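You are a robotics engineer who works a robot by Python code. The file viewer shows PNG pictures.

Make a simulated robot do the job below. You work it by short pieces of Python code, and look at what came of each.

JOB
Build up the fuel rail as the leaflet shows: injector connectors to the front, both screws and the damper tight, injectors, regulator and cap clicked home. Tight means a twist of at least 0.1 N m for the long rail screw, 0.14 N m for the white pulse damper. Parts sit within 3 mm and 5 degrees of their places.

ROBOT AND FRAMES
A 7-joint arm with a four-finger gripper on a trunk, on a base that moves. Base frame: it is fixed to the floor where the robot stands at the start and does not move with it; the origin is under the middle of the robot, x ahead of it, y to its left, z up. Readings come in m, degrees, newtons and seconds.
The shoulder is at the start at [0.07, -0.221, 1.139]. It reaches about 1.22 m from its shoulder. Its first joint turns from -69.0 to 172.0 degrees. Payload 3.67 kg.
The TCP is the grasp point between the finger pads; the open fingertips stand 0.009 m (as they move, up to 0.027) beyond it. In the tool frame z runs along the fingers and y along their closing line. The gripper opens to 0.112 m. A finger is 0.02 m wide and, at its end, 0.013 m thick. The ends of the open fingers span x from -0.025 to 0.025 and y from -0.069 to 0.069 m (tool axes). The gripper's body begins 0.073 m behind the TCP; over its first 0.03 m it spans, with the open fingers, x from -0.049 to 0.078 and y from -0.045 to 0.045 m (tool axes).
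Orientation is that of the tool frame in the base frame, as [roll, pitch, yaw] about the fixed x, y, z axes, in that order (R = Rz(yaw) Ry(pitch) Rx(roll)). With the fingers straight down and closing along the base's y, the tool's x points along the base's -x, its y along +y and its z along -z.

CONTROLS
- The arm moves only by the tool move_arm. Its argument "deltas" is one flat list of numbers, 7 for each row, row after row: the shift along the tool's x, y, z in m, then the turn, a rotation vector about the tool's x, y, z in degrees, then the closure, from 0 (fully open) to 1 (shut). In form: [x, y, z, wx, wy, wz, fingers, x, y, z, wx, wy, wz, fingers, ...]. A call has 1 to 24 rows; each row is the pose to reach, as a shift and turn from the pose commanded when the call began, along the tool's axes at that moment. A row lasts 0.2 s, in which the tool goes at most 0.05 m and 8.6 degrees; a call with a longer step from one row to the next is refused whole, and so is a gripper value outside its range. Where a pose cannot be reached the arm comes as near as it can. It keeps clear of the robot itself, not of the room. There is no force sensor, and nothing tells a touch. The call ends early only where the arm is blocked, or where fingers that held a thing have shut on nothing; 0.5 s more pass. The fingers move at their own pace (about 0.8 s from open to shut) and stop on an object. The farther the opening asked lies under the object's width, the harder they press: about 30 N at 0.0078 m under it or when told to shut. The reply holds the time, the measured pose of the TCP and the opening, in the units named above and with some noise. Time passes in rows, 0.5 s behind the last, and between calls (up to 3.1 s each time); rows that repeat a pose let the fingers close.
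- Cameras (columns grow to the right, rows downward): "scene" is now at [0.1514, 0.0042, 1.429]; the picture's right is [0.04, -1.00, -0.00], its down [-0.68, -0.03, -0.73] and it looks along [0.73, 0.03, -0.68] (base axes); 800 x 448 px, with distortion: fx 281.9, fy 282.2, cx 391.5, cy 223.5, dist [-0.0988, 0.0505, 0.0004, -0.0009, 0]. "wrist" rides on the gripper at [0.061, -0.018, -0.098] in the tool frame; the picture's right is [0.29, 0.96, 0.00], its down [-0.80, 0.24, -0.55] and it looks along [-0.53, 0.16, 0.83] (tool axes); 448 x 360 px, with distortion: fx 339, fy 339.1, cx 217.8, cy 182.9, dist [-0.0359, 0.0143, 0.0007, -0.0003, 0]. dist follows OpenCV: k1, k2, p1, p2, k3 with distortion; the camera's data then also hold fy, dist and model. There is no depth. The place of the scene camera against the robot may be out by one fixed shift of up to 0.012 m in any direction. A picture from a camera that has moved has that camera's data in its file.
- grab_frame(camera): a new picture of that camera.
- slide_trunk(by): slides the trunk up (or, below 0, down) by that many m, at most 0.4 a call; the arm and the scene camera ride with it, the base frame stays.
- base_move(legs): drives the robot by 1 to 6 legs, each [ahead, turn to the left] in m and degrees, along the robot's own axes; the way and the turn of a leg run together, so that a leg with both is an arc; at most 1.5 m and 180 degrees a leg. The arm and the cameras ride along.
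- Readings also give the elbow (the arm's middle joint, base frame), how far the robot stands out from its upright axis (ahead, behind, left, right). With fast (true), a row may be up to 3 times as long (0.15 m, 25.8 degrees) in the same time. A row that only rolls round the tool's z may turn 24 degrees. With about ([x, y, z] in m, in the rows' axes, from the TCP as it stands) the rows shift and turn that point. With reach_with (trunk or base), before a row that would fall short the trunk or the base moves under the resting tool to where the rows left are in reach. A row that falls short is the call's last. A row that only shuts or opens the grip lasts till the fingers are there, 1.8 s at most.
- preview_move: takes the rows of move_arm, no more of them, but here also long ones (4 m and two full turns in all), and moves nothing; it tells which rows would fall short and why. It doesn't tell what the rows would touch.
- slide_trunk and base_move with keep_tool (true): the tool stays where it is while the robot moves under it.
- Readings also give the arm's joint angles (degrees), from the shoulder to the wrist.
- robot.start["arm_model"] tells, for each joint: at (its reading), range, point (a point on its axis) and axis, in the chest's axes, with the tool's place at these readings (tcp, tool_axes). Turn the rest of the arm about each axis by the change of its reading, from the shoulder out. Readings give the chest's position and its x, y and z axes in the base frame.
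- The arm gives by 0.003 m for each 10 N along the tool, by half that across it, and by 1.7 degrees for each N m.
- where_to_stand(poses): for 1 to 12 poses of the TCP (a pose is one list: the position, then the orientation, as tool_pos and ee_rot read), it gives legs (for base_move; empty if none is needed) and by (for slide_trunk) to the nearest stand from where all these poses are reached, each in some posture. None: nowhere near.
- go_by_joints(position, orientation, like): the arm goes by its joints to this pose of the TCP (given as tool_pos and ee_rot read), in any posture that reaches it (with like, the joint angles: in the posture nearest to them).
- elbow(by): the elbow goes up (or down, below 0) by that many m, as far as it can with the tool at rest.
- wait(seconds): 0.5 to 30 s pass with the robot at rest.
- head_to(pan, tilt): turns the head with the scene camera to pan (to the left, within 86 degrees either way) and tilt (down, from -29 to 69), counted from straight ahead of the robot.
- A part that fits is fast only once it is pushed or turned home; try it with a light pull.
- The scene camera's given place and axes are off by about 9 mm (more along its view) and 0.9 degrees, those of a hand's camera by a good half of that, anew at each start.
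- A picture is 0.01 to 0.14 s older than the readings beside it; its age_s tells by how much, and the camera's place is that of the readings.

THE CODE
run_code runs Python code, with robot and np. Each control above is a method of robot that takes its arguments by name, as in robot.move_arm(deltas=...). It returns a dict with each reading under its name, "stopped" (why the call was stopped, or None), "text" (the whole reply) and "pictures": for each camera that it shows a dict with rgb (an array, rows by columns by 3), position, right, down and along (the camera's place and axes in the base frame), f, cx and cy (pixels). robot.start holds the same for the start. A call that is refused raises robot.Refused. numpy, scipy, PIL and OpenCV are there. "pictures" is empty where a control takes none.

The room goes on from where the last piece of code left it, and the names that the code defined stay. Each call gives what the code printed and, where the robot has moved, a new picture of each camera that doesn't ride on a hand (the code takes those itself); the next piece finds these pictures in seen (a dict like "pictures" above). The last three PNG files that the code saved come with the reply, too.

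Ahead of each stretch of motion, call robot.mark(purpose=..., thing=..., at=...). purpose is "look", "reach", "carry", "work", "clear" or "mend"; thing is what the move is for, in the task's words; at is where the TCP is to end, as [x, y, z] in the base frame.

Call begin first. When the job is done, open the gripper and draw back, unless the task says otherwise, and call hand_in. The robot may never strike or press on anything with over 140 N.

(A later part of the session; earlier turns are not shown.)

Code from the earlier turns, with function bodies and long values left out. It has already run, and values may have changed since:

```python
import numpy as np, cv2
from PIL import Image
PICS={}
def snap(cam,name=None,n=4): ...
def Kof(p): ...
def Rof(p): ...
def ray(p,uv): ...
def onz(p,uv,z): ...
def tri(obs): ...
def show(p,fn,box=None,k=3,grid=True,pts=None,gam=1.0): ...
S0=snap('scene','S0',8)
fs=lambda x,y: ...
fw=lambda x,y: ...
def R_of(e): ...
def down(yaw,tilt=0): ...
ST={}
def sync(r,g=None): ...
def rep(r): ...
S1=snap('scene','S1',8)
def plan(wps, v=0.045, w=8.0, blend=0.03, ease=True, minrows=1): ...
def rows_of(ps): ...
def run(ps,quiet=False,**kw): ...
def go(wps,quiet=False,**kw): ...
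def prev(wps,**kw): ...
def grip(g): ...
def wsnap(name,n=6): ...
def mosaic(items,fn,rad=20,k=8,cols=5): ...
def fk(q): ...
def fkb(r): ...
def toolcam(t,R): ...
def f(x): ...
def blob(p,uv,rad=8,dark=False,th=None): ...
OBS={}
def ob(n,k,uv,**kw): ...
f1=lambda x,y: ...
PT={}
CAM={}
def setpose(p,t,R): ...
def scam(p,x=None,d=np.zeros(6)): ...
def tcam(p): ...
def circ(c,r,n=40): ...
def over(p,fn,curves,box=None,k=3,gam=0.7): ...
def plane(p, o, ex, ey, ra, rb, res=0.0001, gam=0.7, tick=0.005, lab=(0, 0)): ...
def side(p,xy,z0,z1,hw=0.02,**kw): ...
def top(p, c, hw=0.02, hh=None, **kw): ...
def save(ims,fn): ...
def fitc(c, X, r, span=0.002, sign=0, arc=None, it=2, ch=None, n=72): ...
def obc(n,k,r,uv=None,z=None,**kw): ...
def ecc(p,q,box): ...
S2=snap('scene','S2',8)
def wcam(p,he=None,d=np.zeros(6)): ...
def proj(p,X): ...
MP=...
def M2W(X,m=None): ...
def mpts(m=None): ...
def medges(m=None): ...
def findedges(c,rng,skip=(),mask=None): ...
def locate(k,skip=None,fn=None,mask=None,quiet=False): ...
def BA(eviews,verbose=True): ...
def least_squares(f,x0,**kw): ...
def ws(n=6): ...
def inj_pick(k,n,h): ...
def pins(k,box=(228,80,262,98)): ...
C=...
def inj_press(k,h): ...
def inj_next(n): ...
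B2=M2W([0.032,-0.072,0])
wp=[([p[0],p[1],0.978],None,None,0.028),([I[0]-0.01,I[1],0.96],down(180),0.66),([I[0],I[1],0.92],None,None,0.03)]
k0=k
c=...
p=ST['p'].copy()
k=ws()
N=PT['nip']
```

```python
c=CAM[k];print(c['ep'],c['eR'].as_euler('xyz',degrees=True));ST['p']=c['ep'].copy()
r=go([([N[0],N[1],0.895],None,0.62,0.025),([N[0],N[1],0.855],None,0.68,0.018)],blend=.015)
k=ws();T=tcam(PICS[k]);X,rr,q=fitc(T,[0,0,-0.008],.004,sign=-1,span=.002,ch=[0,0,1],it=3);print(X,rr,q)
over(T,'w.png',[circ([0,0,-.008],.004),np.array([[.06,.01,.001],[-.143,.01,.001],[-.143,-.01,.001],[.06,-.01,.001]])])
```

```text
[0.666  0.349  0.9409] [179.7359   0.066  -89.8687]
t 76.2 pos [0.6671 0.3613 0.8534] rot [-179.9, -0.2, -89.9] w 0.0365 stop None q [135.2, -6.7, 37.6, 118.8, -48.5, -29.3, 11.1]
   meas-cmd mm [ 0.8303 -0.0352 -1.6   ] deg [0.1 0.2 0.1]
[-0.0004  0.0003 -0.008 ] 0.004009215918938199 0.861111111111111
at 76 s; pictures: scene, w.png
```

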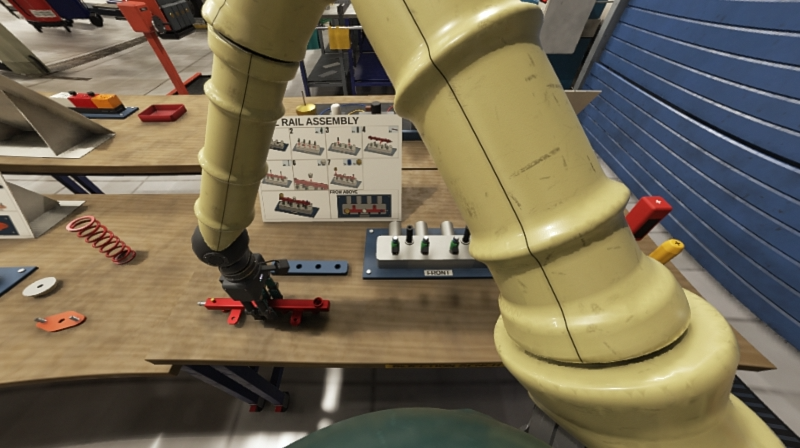

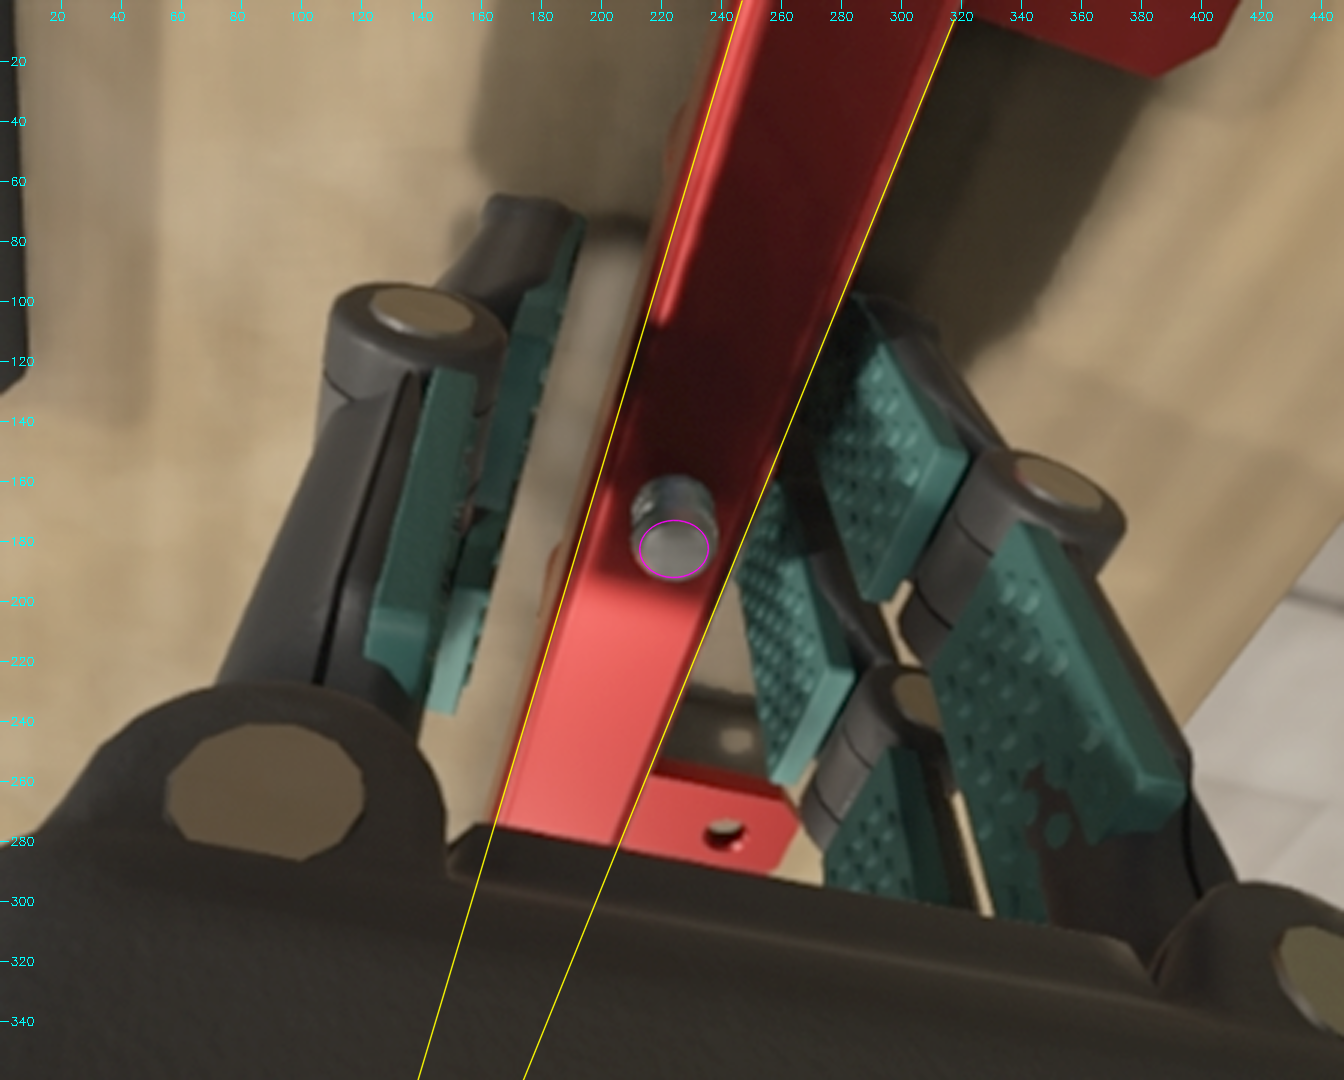

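```python
kR2=k;r=grip(1.0);kR3=ws();T=tcam(PICS[kR3]);print(fitc(T,[0,0,-0.009],.004,sign=-1,span=.0015,ch=[0,0,1],it=3))
assert 0.016<r['grip_width']<0.022
C=M2W([0,0,0]);yawM=np.degrees(MP['th'])
robot.mark(purpose='carry',thing='fuel rail',at=[C[0],C[1],0.944])
wp=[([N[0],N[1],0.90],None,None,0.022),([0.69,0.28,0.98],down(225),None),([0.75,0.10,1.0],down(150),None),([C[0],C[1],0.985],down(90+yawM),None)]
prev(wp,w=10.5,blend=.04);ps=plan(wp,w=10.5,blend=.04);print(len(ps))
r=run(ps,fast=True)
k=ws();c=locate(k,fn='w.png');print(r['text']);T=tcam(PICS[k]);print(fitc(T,[0,0,-0.009],.004,sign=-1,span=.0015,ch=[0,0,1],it=3))
```

```text
t 77.0 pos [0.6675 0.3612 0.8531] rot [-180.0, -0.2, -89.9] w 0.0221 stop None q [135.2, -6.6, 37.5, 118.8, -48.5, -29.3, 11.0]
   meas-cmd mm [ 1.2303 -0.1352 -1.9   ] deg [-0.   0.2  0.1]
(array([-0.    , -0.0001, -0.009 ]), np.float64(0.004015474248073786), np.float64(0.9305555555555556))
Traceback (most recent call last):
  File "code48", line 2, in <module>
    assert 0.016<r['grip_width']<0.022
           ^^^^^^^^^^^^^^^^^^^^^^^^^^^
AssertionError
at 77 s; pictures: scene
```

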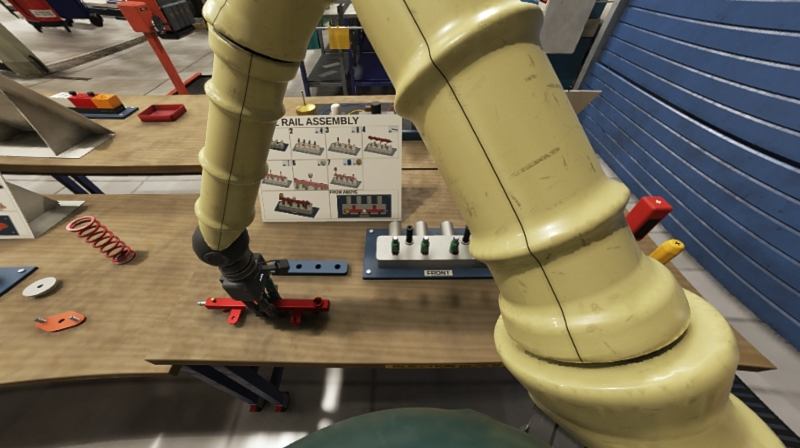

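```python
over(T,'w.png',[circ([0,0,-.009],.004),np.array([[.06,.011,.001],[-.143,.011,.001],[-.143,-.011,.001],[.06,-.011,.001]]),circ([-.072,.032,.016],.0033)],gam=.55)
print(ecc(PICS[kR2],PICS[kR3],(225,262,255,288)),ecc(PICS[kR2],PICS[kR3],(340,0,430,35)))
```

```text
(array([-0.9451,  0.348 ], dtype=float32), 0.827) (array([-0.9243,  0.7542], dtype=float32), 0.999)
at 77 s; pictures: w.png
```

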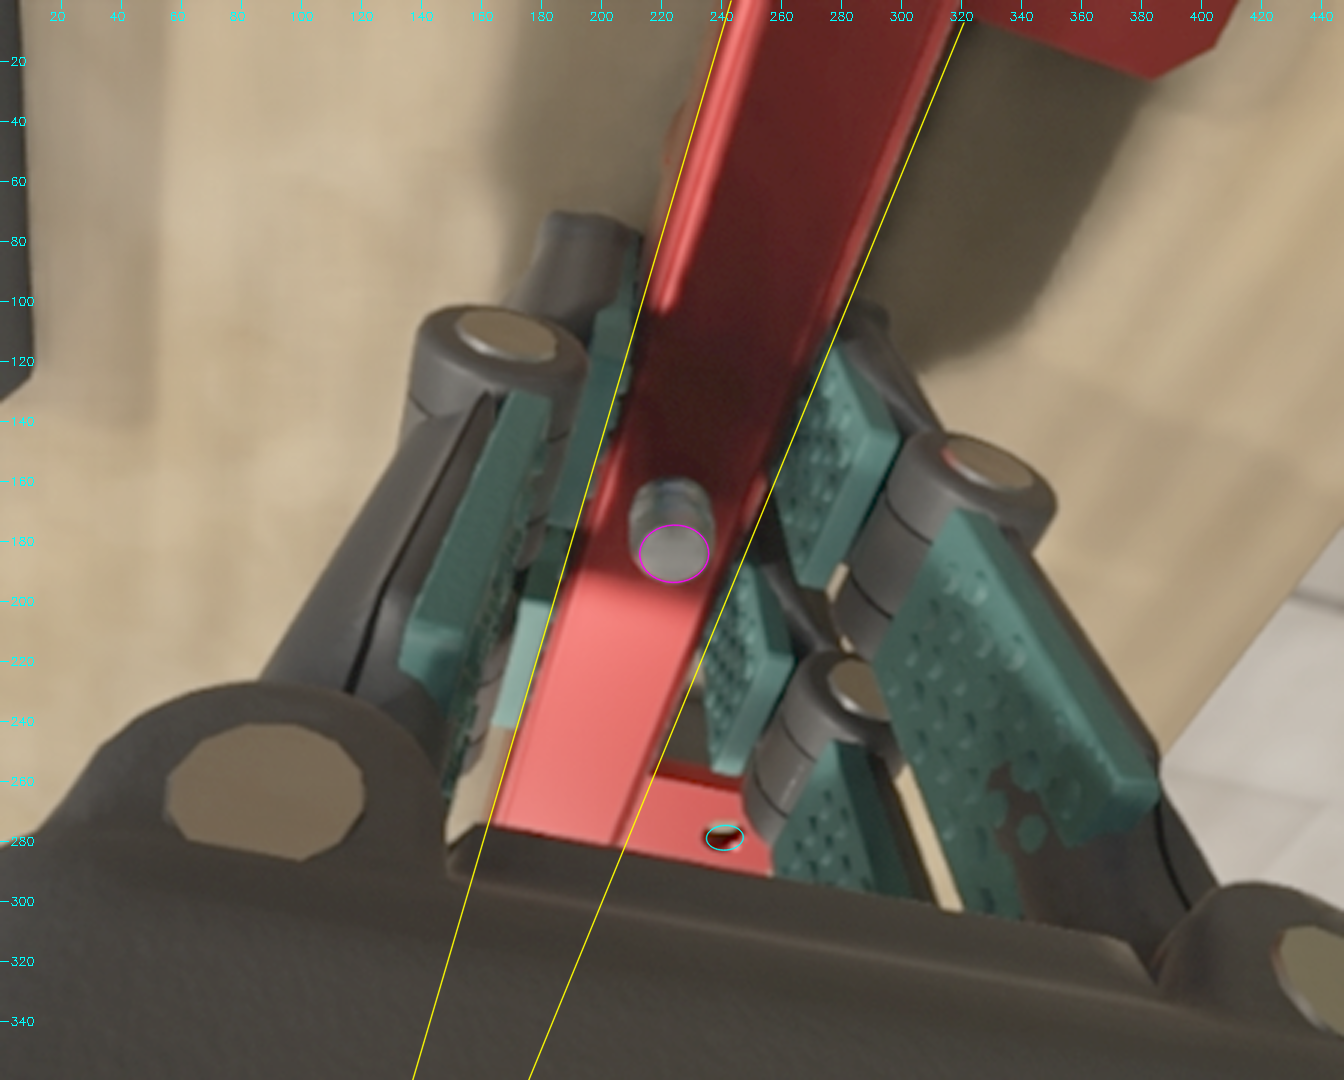

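```python
C=M2W([0,0,0]);yawM=np.degrees(MP['th'])
robot.mark(purpose='carry',thing='fuel rail',at=[C[0],C[1],0.944])
wp=[([N[0],N[1],0.90],None,None,0.022),([0.69,0.28,0.98],down(225),None),([0.75,0.10,1.0],down(150),None),([C[0],C[1],0.985],down(90+yawM),None)]
prev(wp,w=10.5,blend=.04);ps=plan(wp,w=10.5,blend=.04);print(len(ps))
r=run(ps,fast=True)
k=ws();print(r['text']);T=tcam(PICS[k]);print(fitc(T,[0,0,-0.009],.004,sign=-1,span=.0015,ch=[0,0,1],it=3));c=locate(k,fn='w.png')
```

```text
21 every row is in reach
21
t 81.7 pos [ 0.801  -0.0408  0.9841] rot [-179.8, -0.1, 90.3] w 0.0221 stop None q [161.7, 0.3, -14.3, 136.3, 9.9, -26.2, 91.6]
   meas-cmd mm [ 0.5986 -0.6046 -0.9   ] deg [ 0.2   0.1  -0.04]
t: 81.7
tool_pos: [0.801, -0.0408, 0.9841]
ee_rot: [-179.8, -0.1, 90.3]
grip_width: 0.0221
joint angles: [161.7, 0.3, -14.3, 136.3, 9.9, -26.2, 91.6]
elbow: [0.5597, -0.0587, 1.6193]
joints allow a turn about the tool's z of: [70.0, -340.0]
trunk travel left (down, up): [-0.587, 0.253]
robot x, y, heading: [0.2201, 0.0449, 24.2]
stands out: [0.563, 0.28, 0.3, 0.382]
chest position: [0.2184, 0.046, 1.1386]
chest axes: [[0.9113, 0.4117, -0.0003], [-0.4117, 0.9113, 0.0], [0.0003, 0.0001, 1.0]]
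head pan, tilt: [-24.0, 47.1]
(array([ 0.0001, -0.0001, -0.009 ]), np.float64(0.004030333749740317), np.float64(0.7916666666666666))
W55 n 48 / 51 {'b': 15, 'f': 4, 'l': 29} rms 0.25 TCP [ 0.8019 -0.0399  0.9832] rot [179.95  -0.21  90.51] est-read [ 0.9  0.9 -0.9] est-cmd [ 1.5  0.3 -1.8]
at 82 s; pictures: scene, w.png
```

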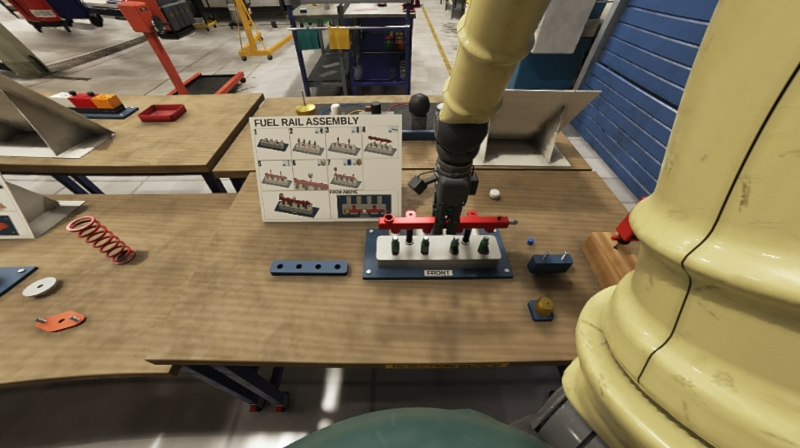

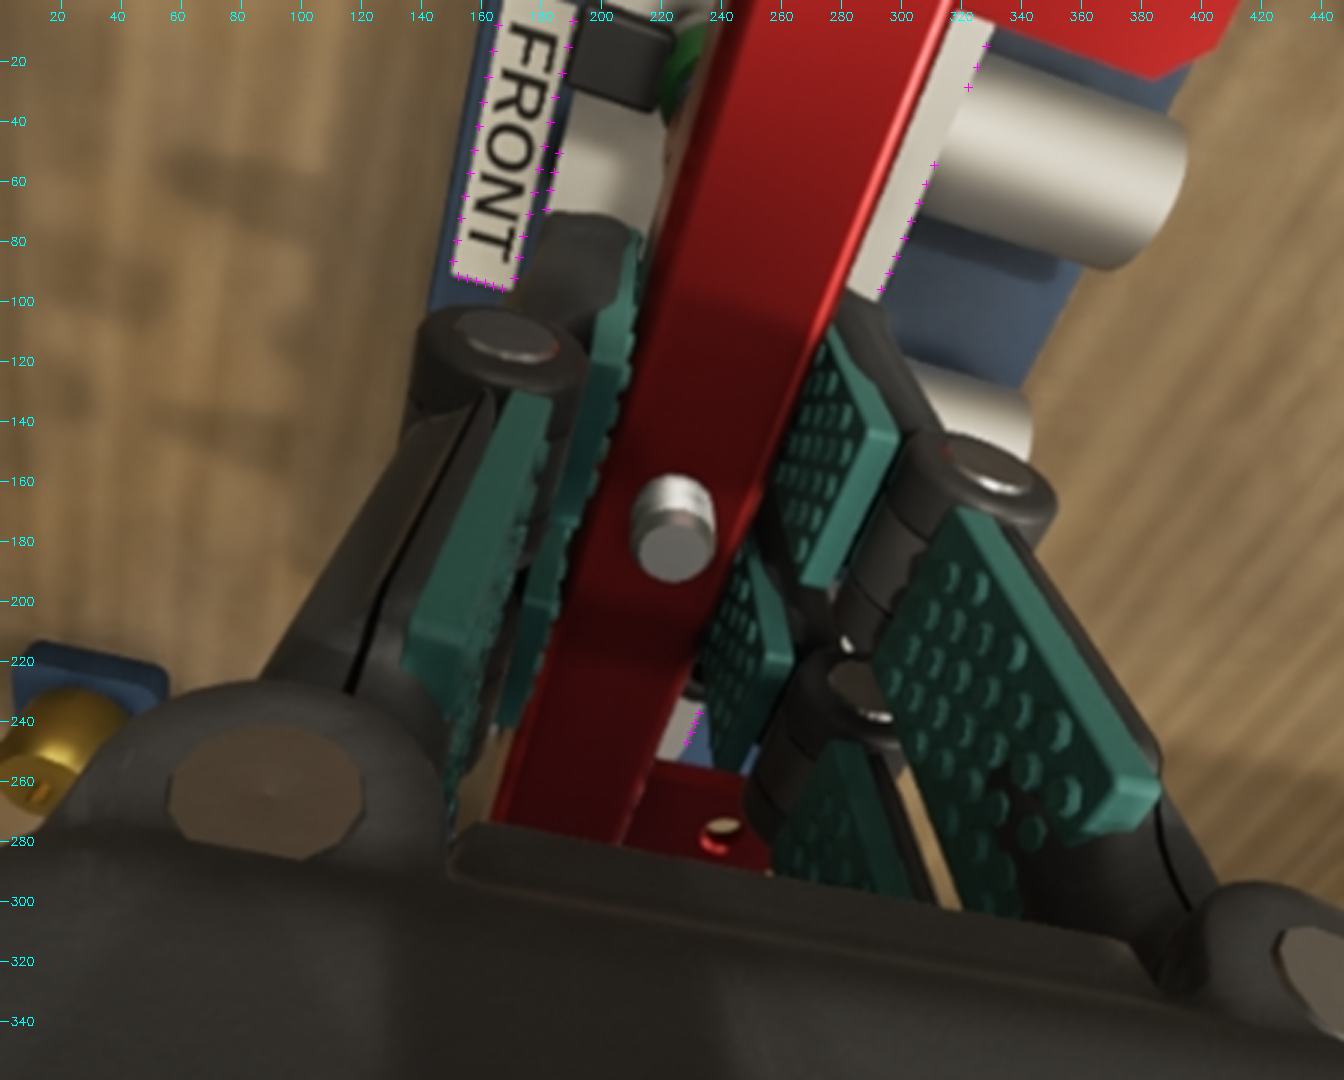

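```python
save([plane(tcam(PICS[kk]),[0,0,.002],[0,-1,0],[-1,0,0],(-.02,.02),(-.06,.06),res=.0001,gam=.5,tick=.01) for kk in (kR2,kR3,k)]+[plane(tcam(PICS[kk]),[-.072,.032,.016],[0,-1,0],[-1,0,0],(-.015,.015),(-.015,.015),res=.0001,gam=.5) for kk in (k,)],'a.png')
ST['p']=c['ep']*.8+ST['p']*.2
r=go([([C[0],C[1],0.964],down(90+yawM-0.12),None)],v=0.008)
k=ws();c=locate(k,fn='w.png');print(C-c['ep'])
S6=snap('scene','S6',8);show(S6,'s.png',(365,195,525,270),10,gam=.6)
```

```text
t 82.7 pos [ 0.8005 -0.0415  0.9652] rot [-179.8, -0.2, 90.4] w 0.0221 stop None q [159.5, 1.0, -13.9, 136.7, 10.2, -23.6, 91.2]
   meas-cmd mm [ 0.0986 -1.3046  1.2   ] deg [ 0.2   0.2  -0.26]
W56 n 41 / 45 {'b': 12, 'f': 4, 'l': 25} rms 0.29 TCP [ 0.8015 -0.0412  0.9643] rot [179.94  -0.26  90.44] est-read [ 1.   0.3 -0.9] est-cmd [ 1.1 -1.   0.3]
[-0.0011  0.001  -0.0945]
at 83 s; pictures: scene, a.png, w.png, s.png
```

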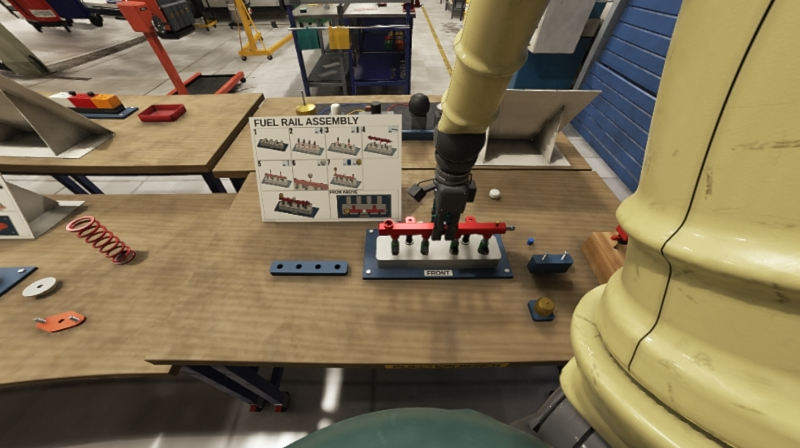

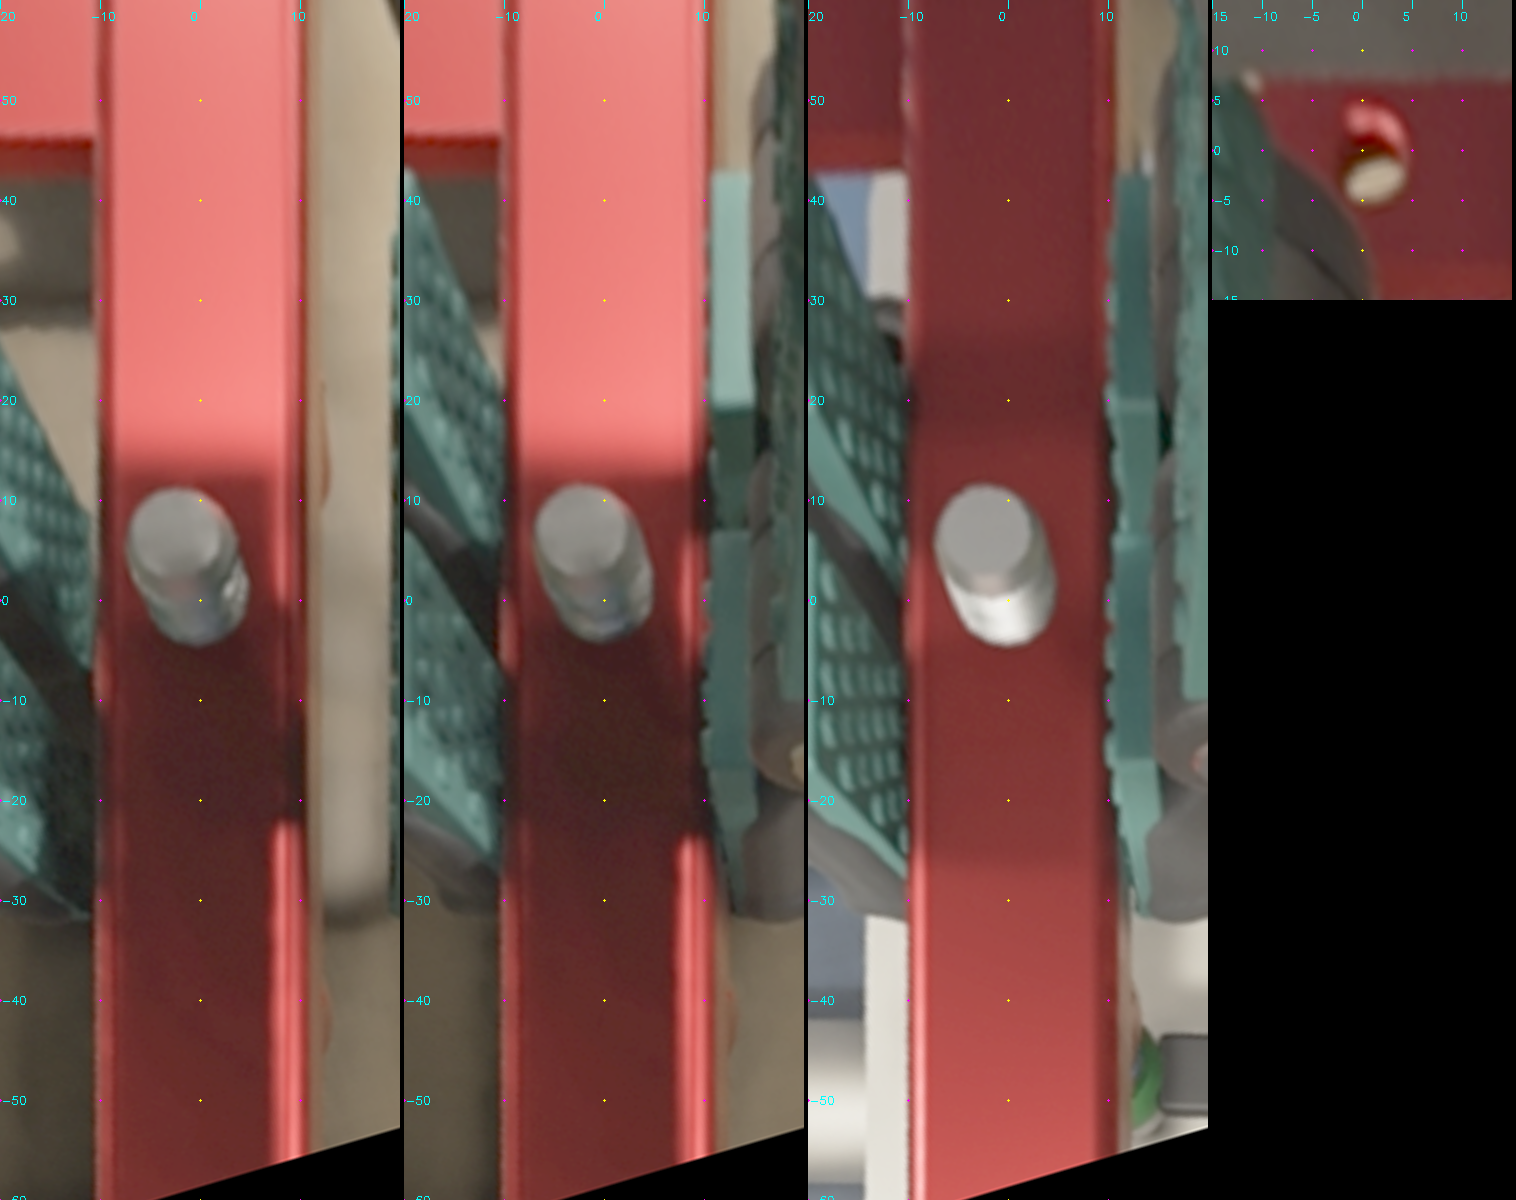

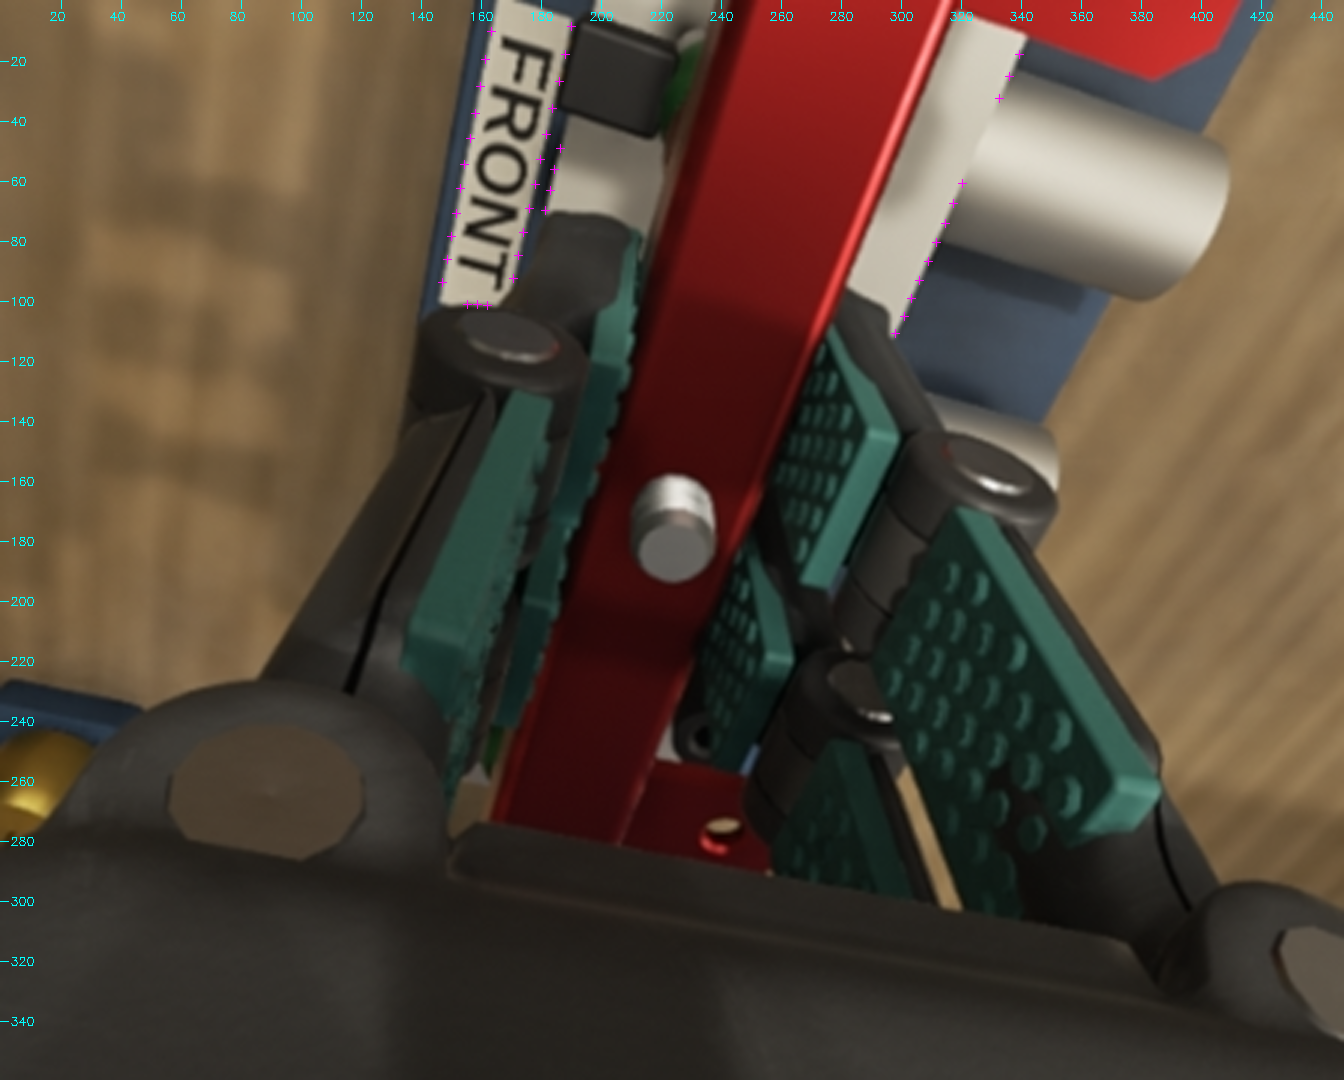

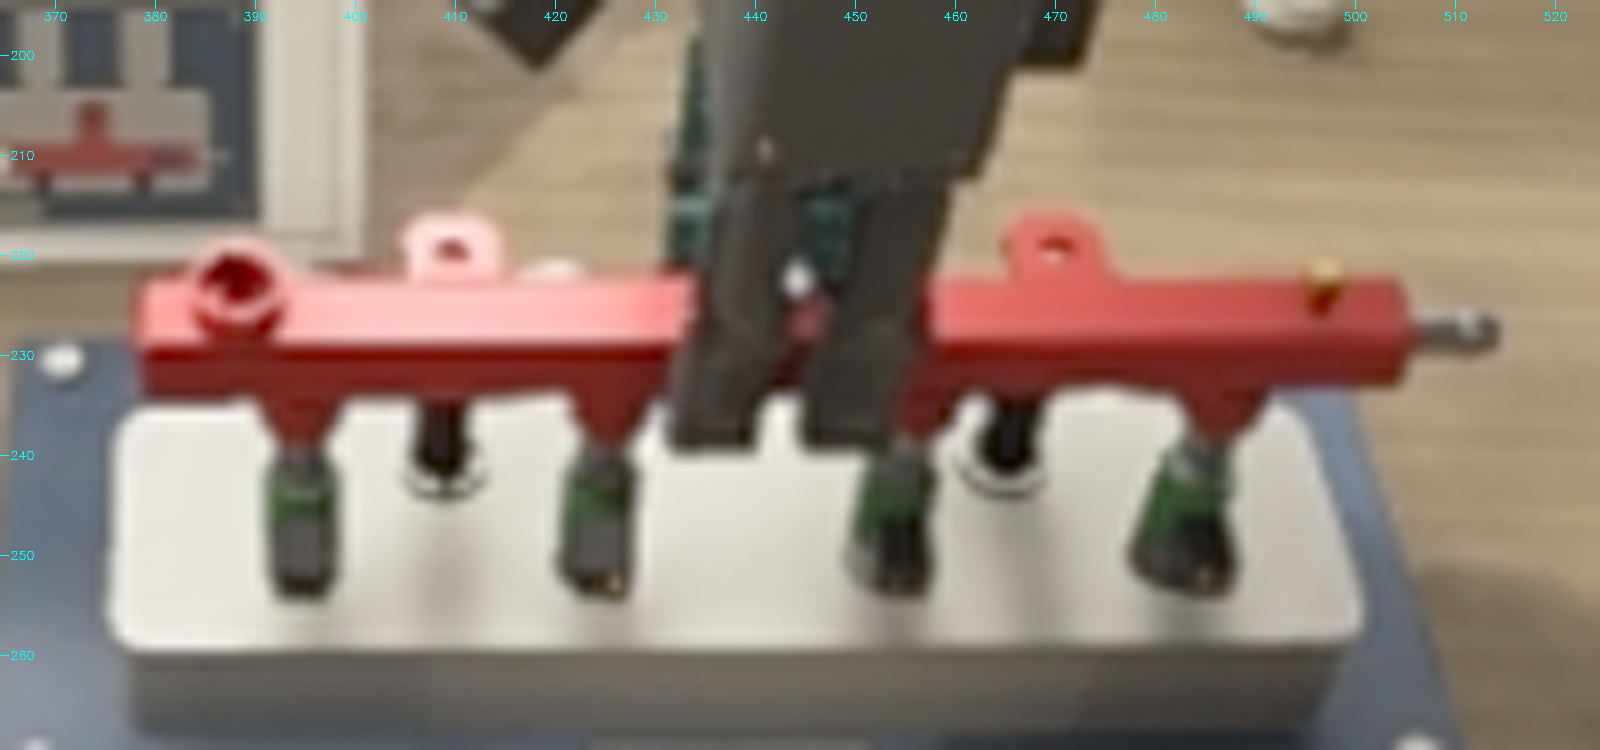

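```python
ST['p']=ST['p']+[0.001,-0.0006,0.0003];k0=k
robot.mark(purpose='work',thing='fuel rail',at=[C[0],C[1],0.944])
r=go([([C[0],C[1],0.961],down(90+yawM-0.25),None),([C[0],C[1],0.9375],None,None)],v=0.004,blend=0)
k=ws();c=locate(k,fn='w.png');print(C-c['ep'],ecc(PICS[k0],PICS[k],(208,155,240,197)))
S7=snap('scene','S7',8);show(S7,'s.png',(365,195,525,270),10,gam=.6)
```

```text
t 84.5 pos [ 0.8    -0.0406  0.9457] rot [179.8, -0.2, 90.3] w 0.0221 stop None q [157.0, 1.6, -13.5, 137.0, 10.8, -20.4, 90.9]
   meas-cmd mm [-0.4014 -0.4046  8.2   ] deg [-0.2   0.2  -0.29]
W57 n 37 / 39 {'b': 12, 'l': 25} rms 0.18 TCP [ 0.8003 -0.039   0.9442] rot [179.69  -0.39  90.34] est-read [ 0.3  1.6 -1.5] est-cmd [-0.1  1.2  6.7]
[ 0.0001 -0.0012 -0.0744] (array([-0.0998,  0.138 ], dtype=float32), 0.999)
at 85 s; pictures: scene, w.png, s.png
```

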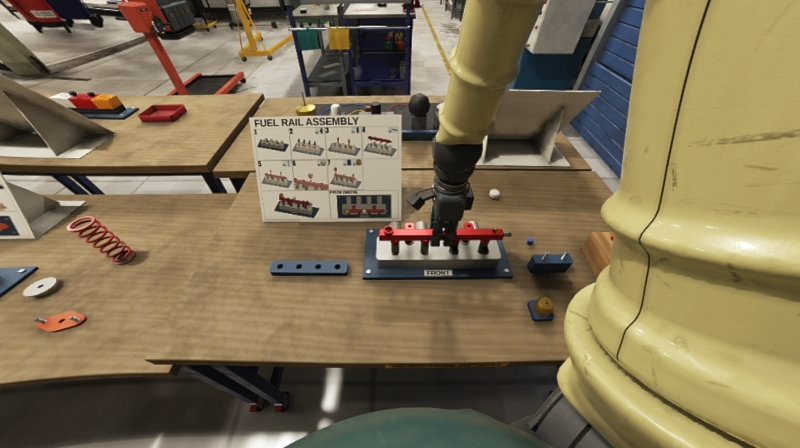

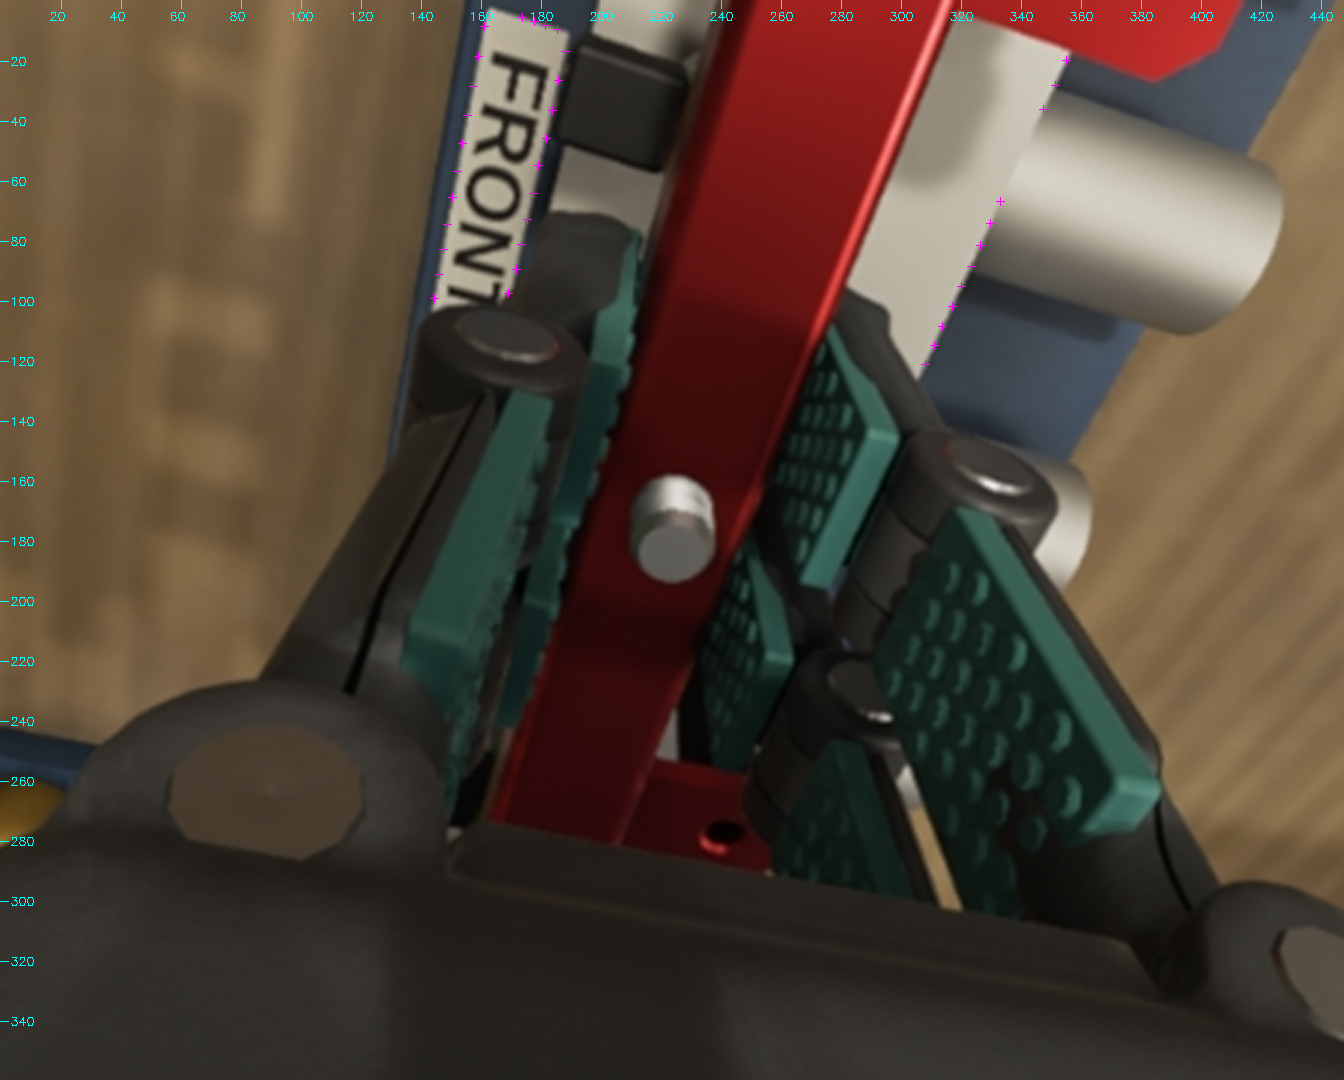

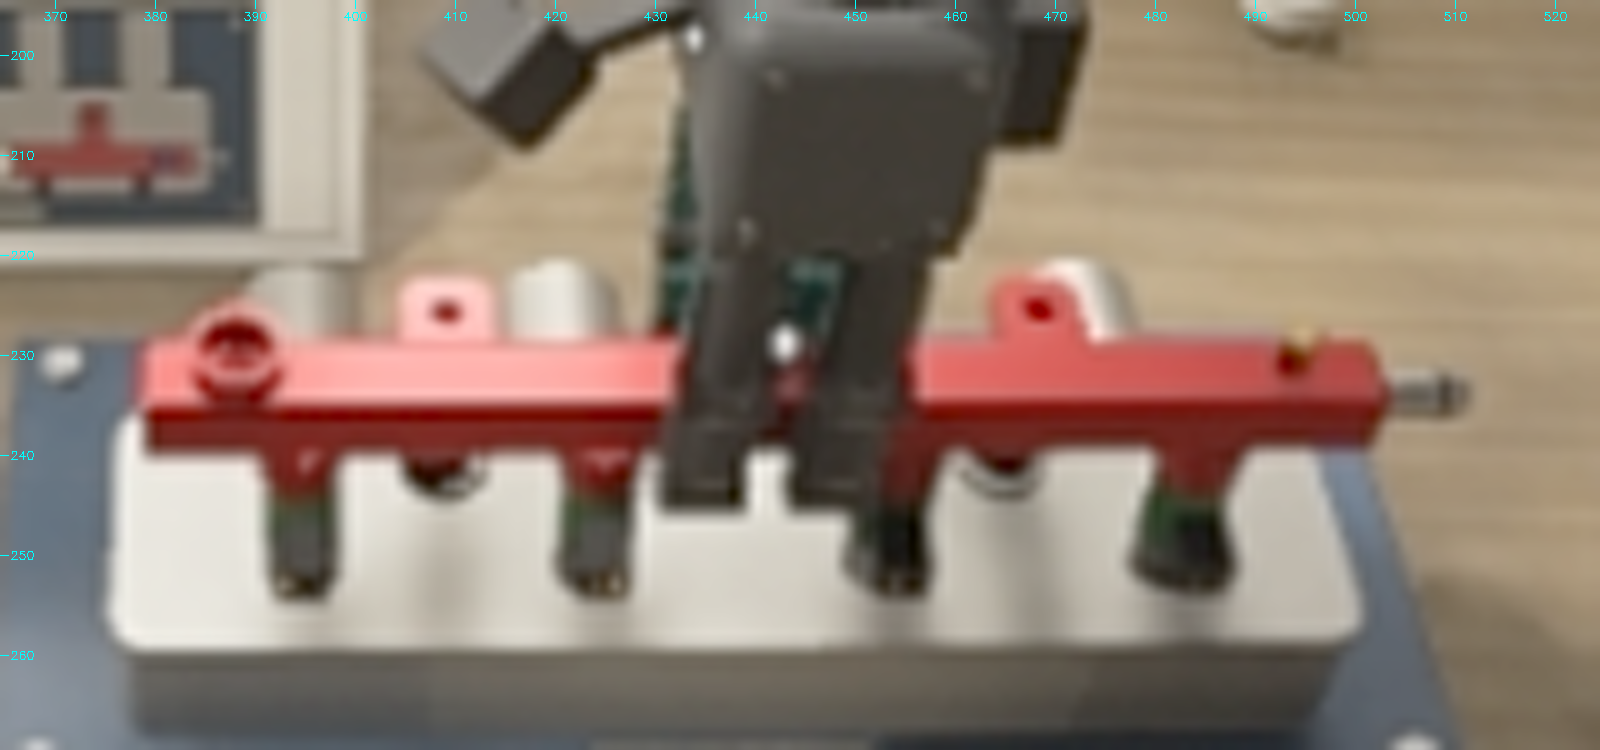

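```python
def scam2(p,ref='S1',box=(40,190,180,340)):
    c=dict(CAM[ref]);c['rgb']=p['rgb'];return c
print(ecc(S1,S2,(360,255,515,285)),ecc(S1,S7,(360,260,515,285)))
show(S0,'a.png',(490,165,620,285),10,gam=.7);show(S2,'b.png',(515,185,700,330),9,gam=.7)
print(S2['position'],S1['position'])
```

```text
(array([-0.2273, -0.0327], dtype=float32), 0.97) (array([-0.1883, -0.1239], dtype=float32), 0.919)
[0.361  0.0676 1.4216] [0.3608 0.0679 1.4215]
at 85 s; pictures: a.png, b.png
```

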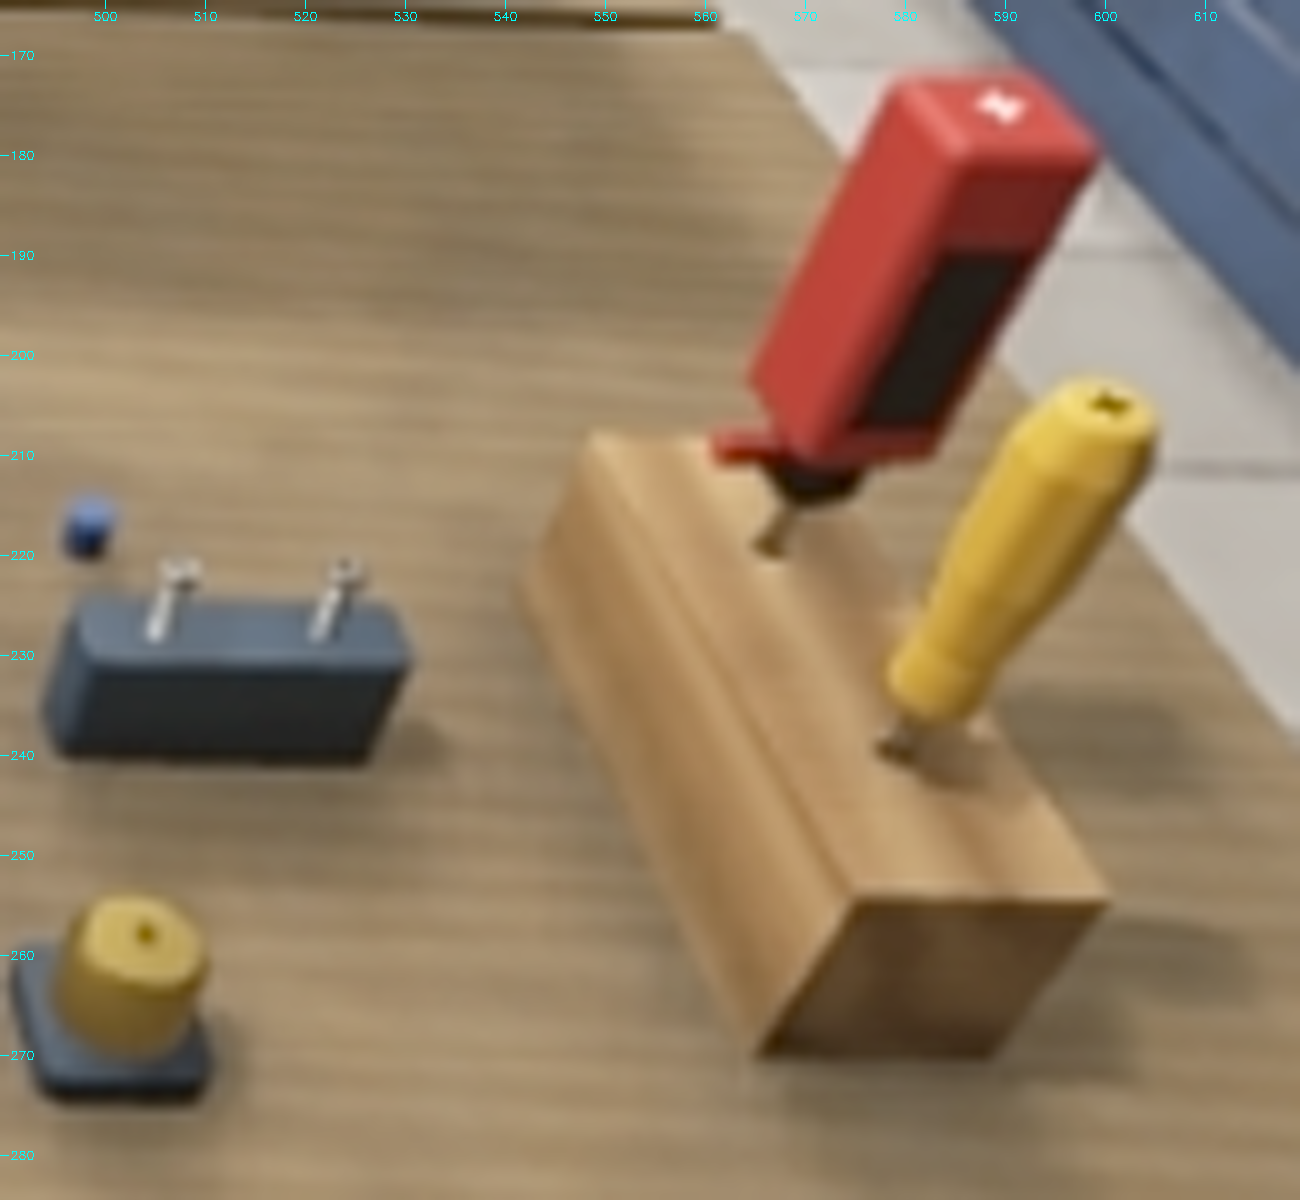

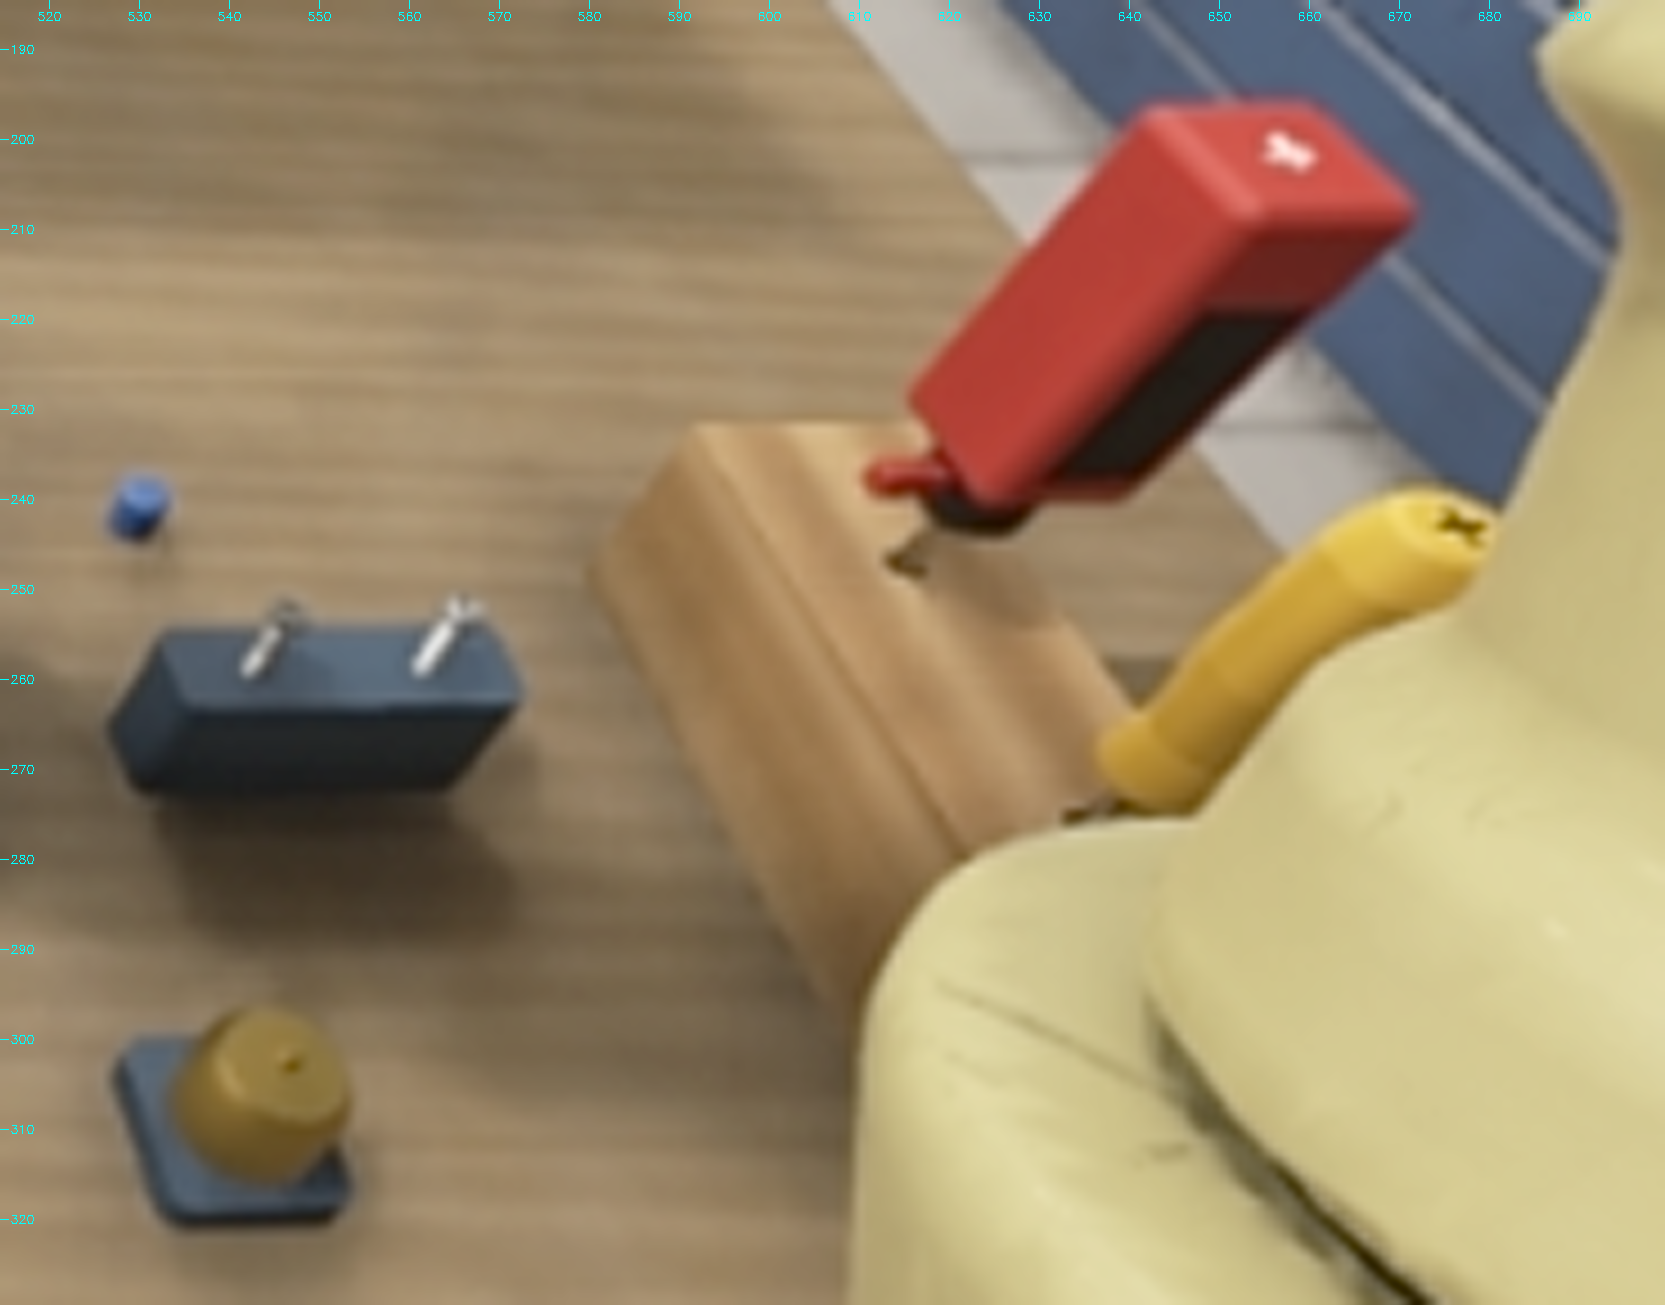

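```python
fa=lambda x,y:((x+.5)/10-.5+490,(y+.5)/10-.5+165);fb=lambda x,y:((x+.5)/9-.5+515+.2,(y+.5)/9-.5+185)
L=dict(sc1=((180,575),(287,614)),sc2=((345,576),(463,611)),sh1=((155,637),(249,672)),sh2=((318,637),(420,669)),cap=((92,512),(145,493)),reg=((146,930),(292,1060)),redtop=((1001,104),(1290,151)),redhole=((769,546),(907,562)),yeltop=((1111,403),(1461,525)),yelhole=((895,749),(1082,820)),blkBL=((592,433),(692,423)),redFL=((958,158),(1245,208)),redFR=((1099,155),(1418,206)),redBL=((897,78),(1148,106)),redbotFL=((810,460),(1000,505)),redbotBL=((748,383),(908,402)),lugL=((714,448),(866,474)))
for n,(a,b) in L.items():
    X,e=tri([(CAM['S0'],fa(*a)),(CAM['S1'],fb(*b))]);PT[n]=X;print(n,X,e[0].round(4))
    if n in('sc1','sc2','sh1','sh2','cap','reg','redtop','redhole','yeltop'): OBS[(n,'S0')]=np.array(fa(*a));OBS[(n,'S1')]=np.array(fb(*b))
```

```text
sc1 [ 0.7833 -0.3071  0.8825] 0.0003
sc2 [ 0.7817 -0.3556  0.8852] 0.0004
sh1 [ 0.7809 -0.305   0.8591] 0.0
sh2 [ 0.7797 -0.3536  0.8616] 0.0002
cap [ 0.8665 -0.3122  0.8344] 0.0
reg [ 0.6597 -0.2706  0.8653] 0.0
redtop [ 0.7934 -0.4851  1.0462] 0.0002
redhole [ 0.7939 -0.4874  0.8904] 0.0001
yeltop [ 0.7066 -0.4851  1.0157] 0.0001
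yelhole [ 0.7124 -0.4907  0.8873] 0.0001
blkBL [ 0.8488 -0.4541  0.8872] 0.0004
redFL [ 0.7832 -0.4738  1.0367] 0.0007
redFR [ 0.7791 -0.5071  1.0413] 0.0005
redBL [ 0.8172 -0.4715  1.0389] 0.0001
redbotFL [ 0.7717 -0.4685  0.9423] 0.0004
redbotBL [ 0.8107 -0.4681  0.9386] 0.0002
lugL [ 0.7982 -0.4585  0.9238] 0.0001
at 85 s; pictures: none, as the robot has not moved
```

```python
robot.mark(purpose='clear',thing='fuel rail',at=[C[0],C[1],1.0])
r=run([(np.array([C[0],C[1],0.944]),ST['R'],0.68)]);kR4=ws()
robot.mark(purpose='reach',thing='long rail screw',at=[0.799,-0.306,0.903])
wp=[([C[0],C[1],1.005],None,None,0.028),([0.785,-0.30,1.0],down(180),None),([0.785,-0.318,0.965],None,None,0.03)]
prev(wp,blend=.02)
r=go(wp,blend=.02)
k=ws();over(wcam(PICS[k]),'w.png',[circ(PT[n],.005) for n in('sc1','sc2','cap')]+[PT['sh1'],PT['sh2']])
S8=snap('scene','S8',8);show(S8,'s.png',(365,195,525,270),10,gam=.6);print(ecc(S7,S8,(375,220,425,245)),ecc(S7,S8,(462,220,512,245)))
```

```text
t 85.4 pos [ 0.7998 -0.0386  0.9436] rot [179.9, -0.2, 90.3] w 0.0352 stop None q [157.0, 1.5, -13.4, 137.1, 10.9, -20.3, 90.9]
   meas-cmd mm [-0.6014  1.5954 -0.4   ] deg [-0.1   0.2  -0.29]
16 every row is in reach
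t 89.1 pos [ 0.7851 -0.3173  0.9654] rot [180.0, -0.1, 179.9] w 0.0352 stop None q [167.6, 17.6, -46.3, 134.5, -6.8, -24.4, -18.2]
   meas-cmd mm [0.1 0.7 0.4] deg [-0.   0.1  0.1]
(array([ 0.1066, -0.0023], dtype=float32), 0.999) (array([ 0.1227, -0.0147], dtype=float32), 0.987)
at 89 s; pictures: scene, w.png, s.png
```

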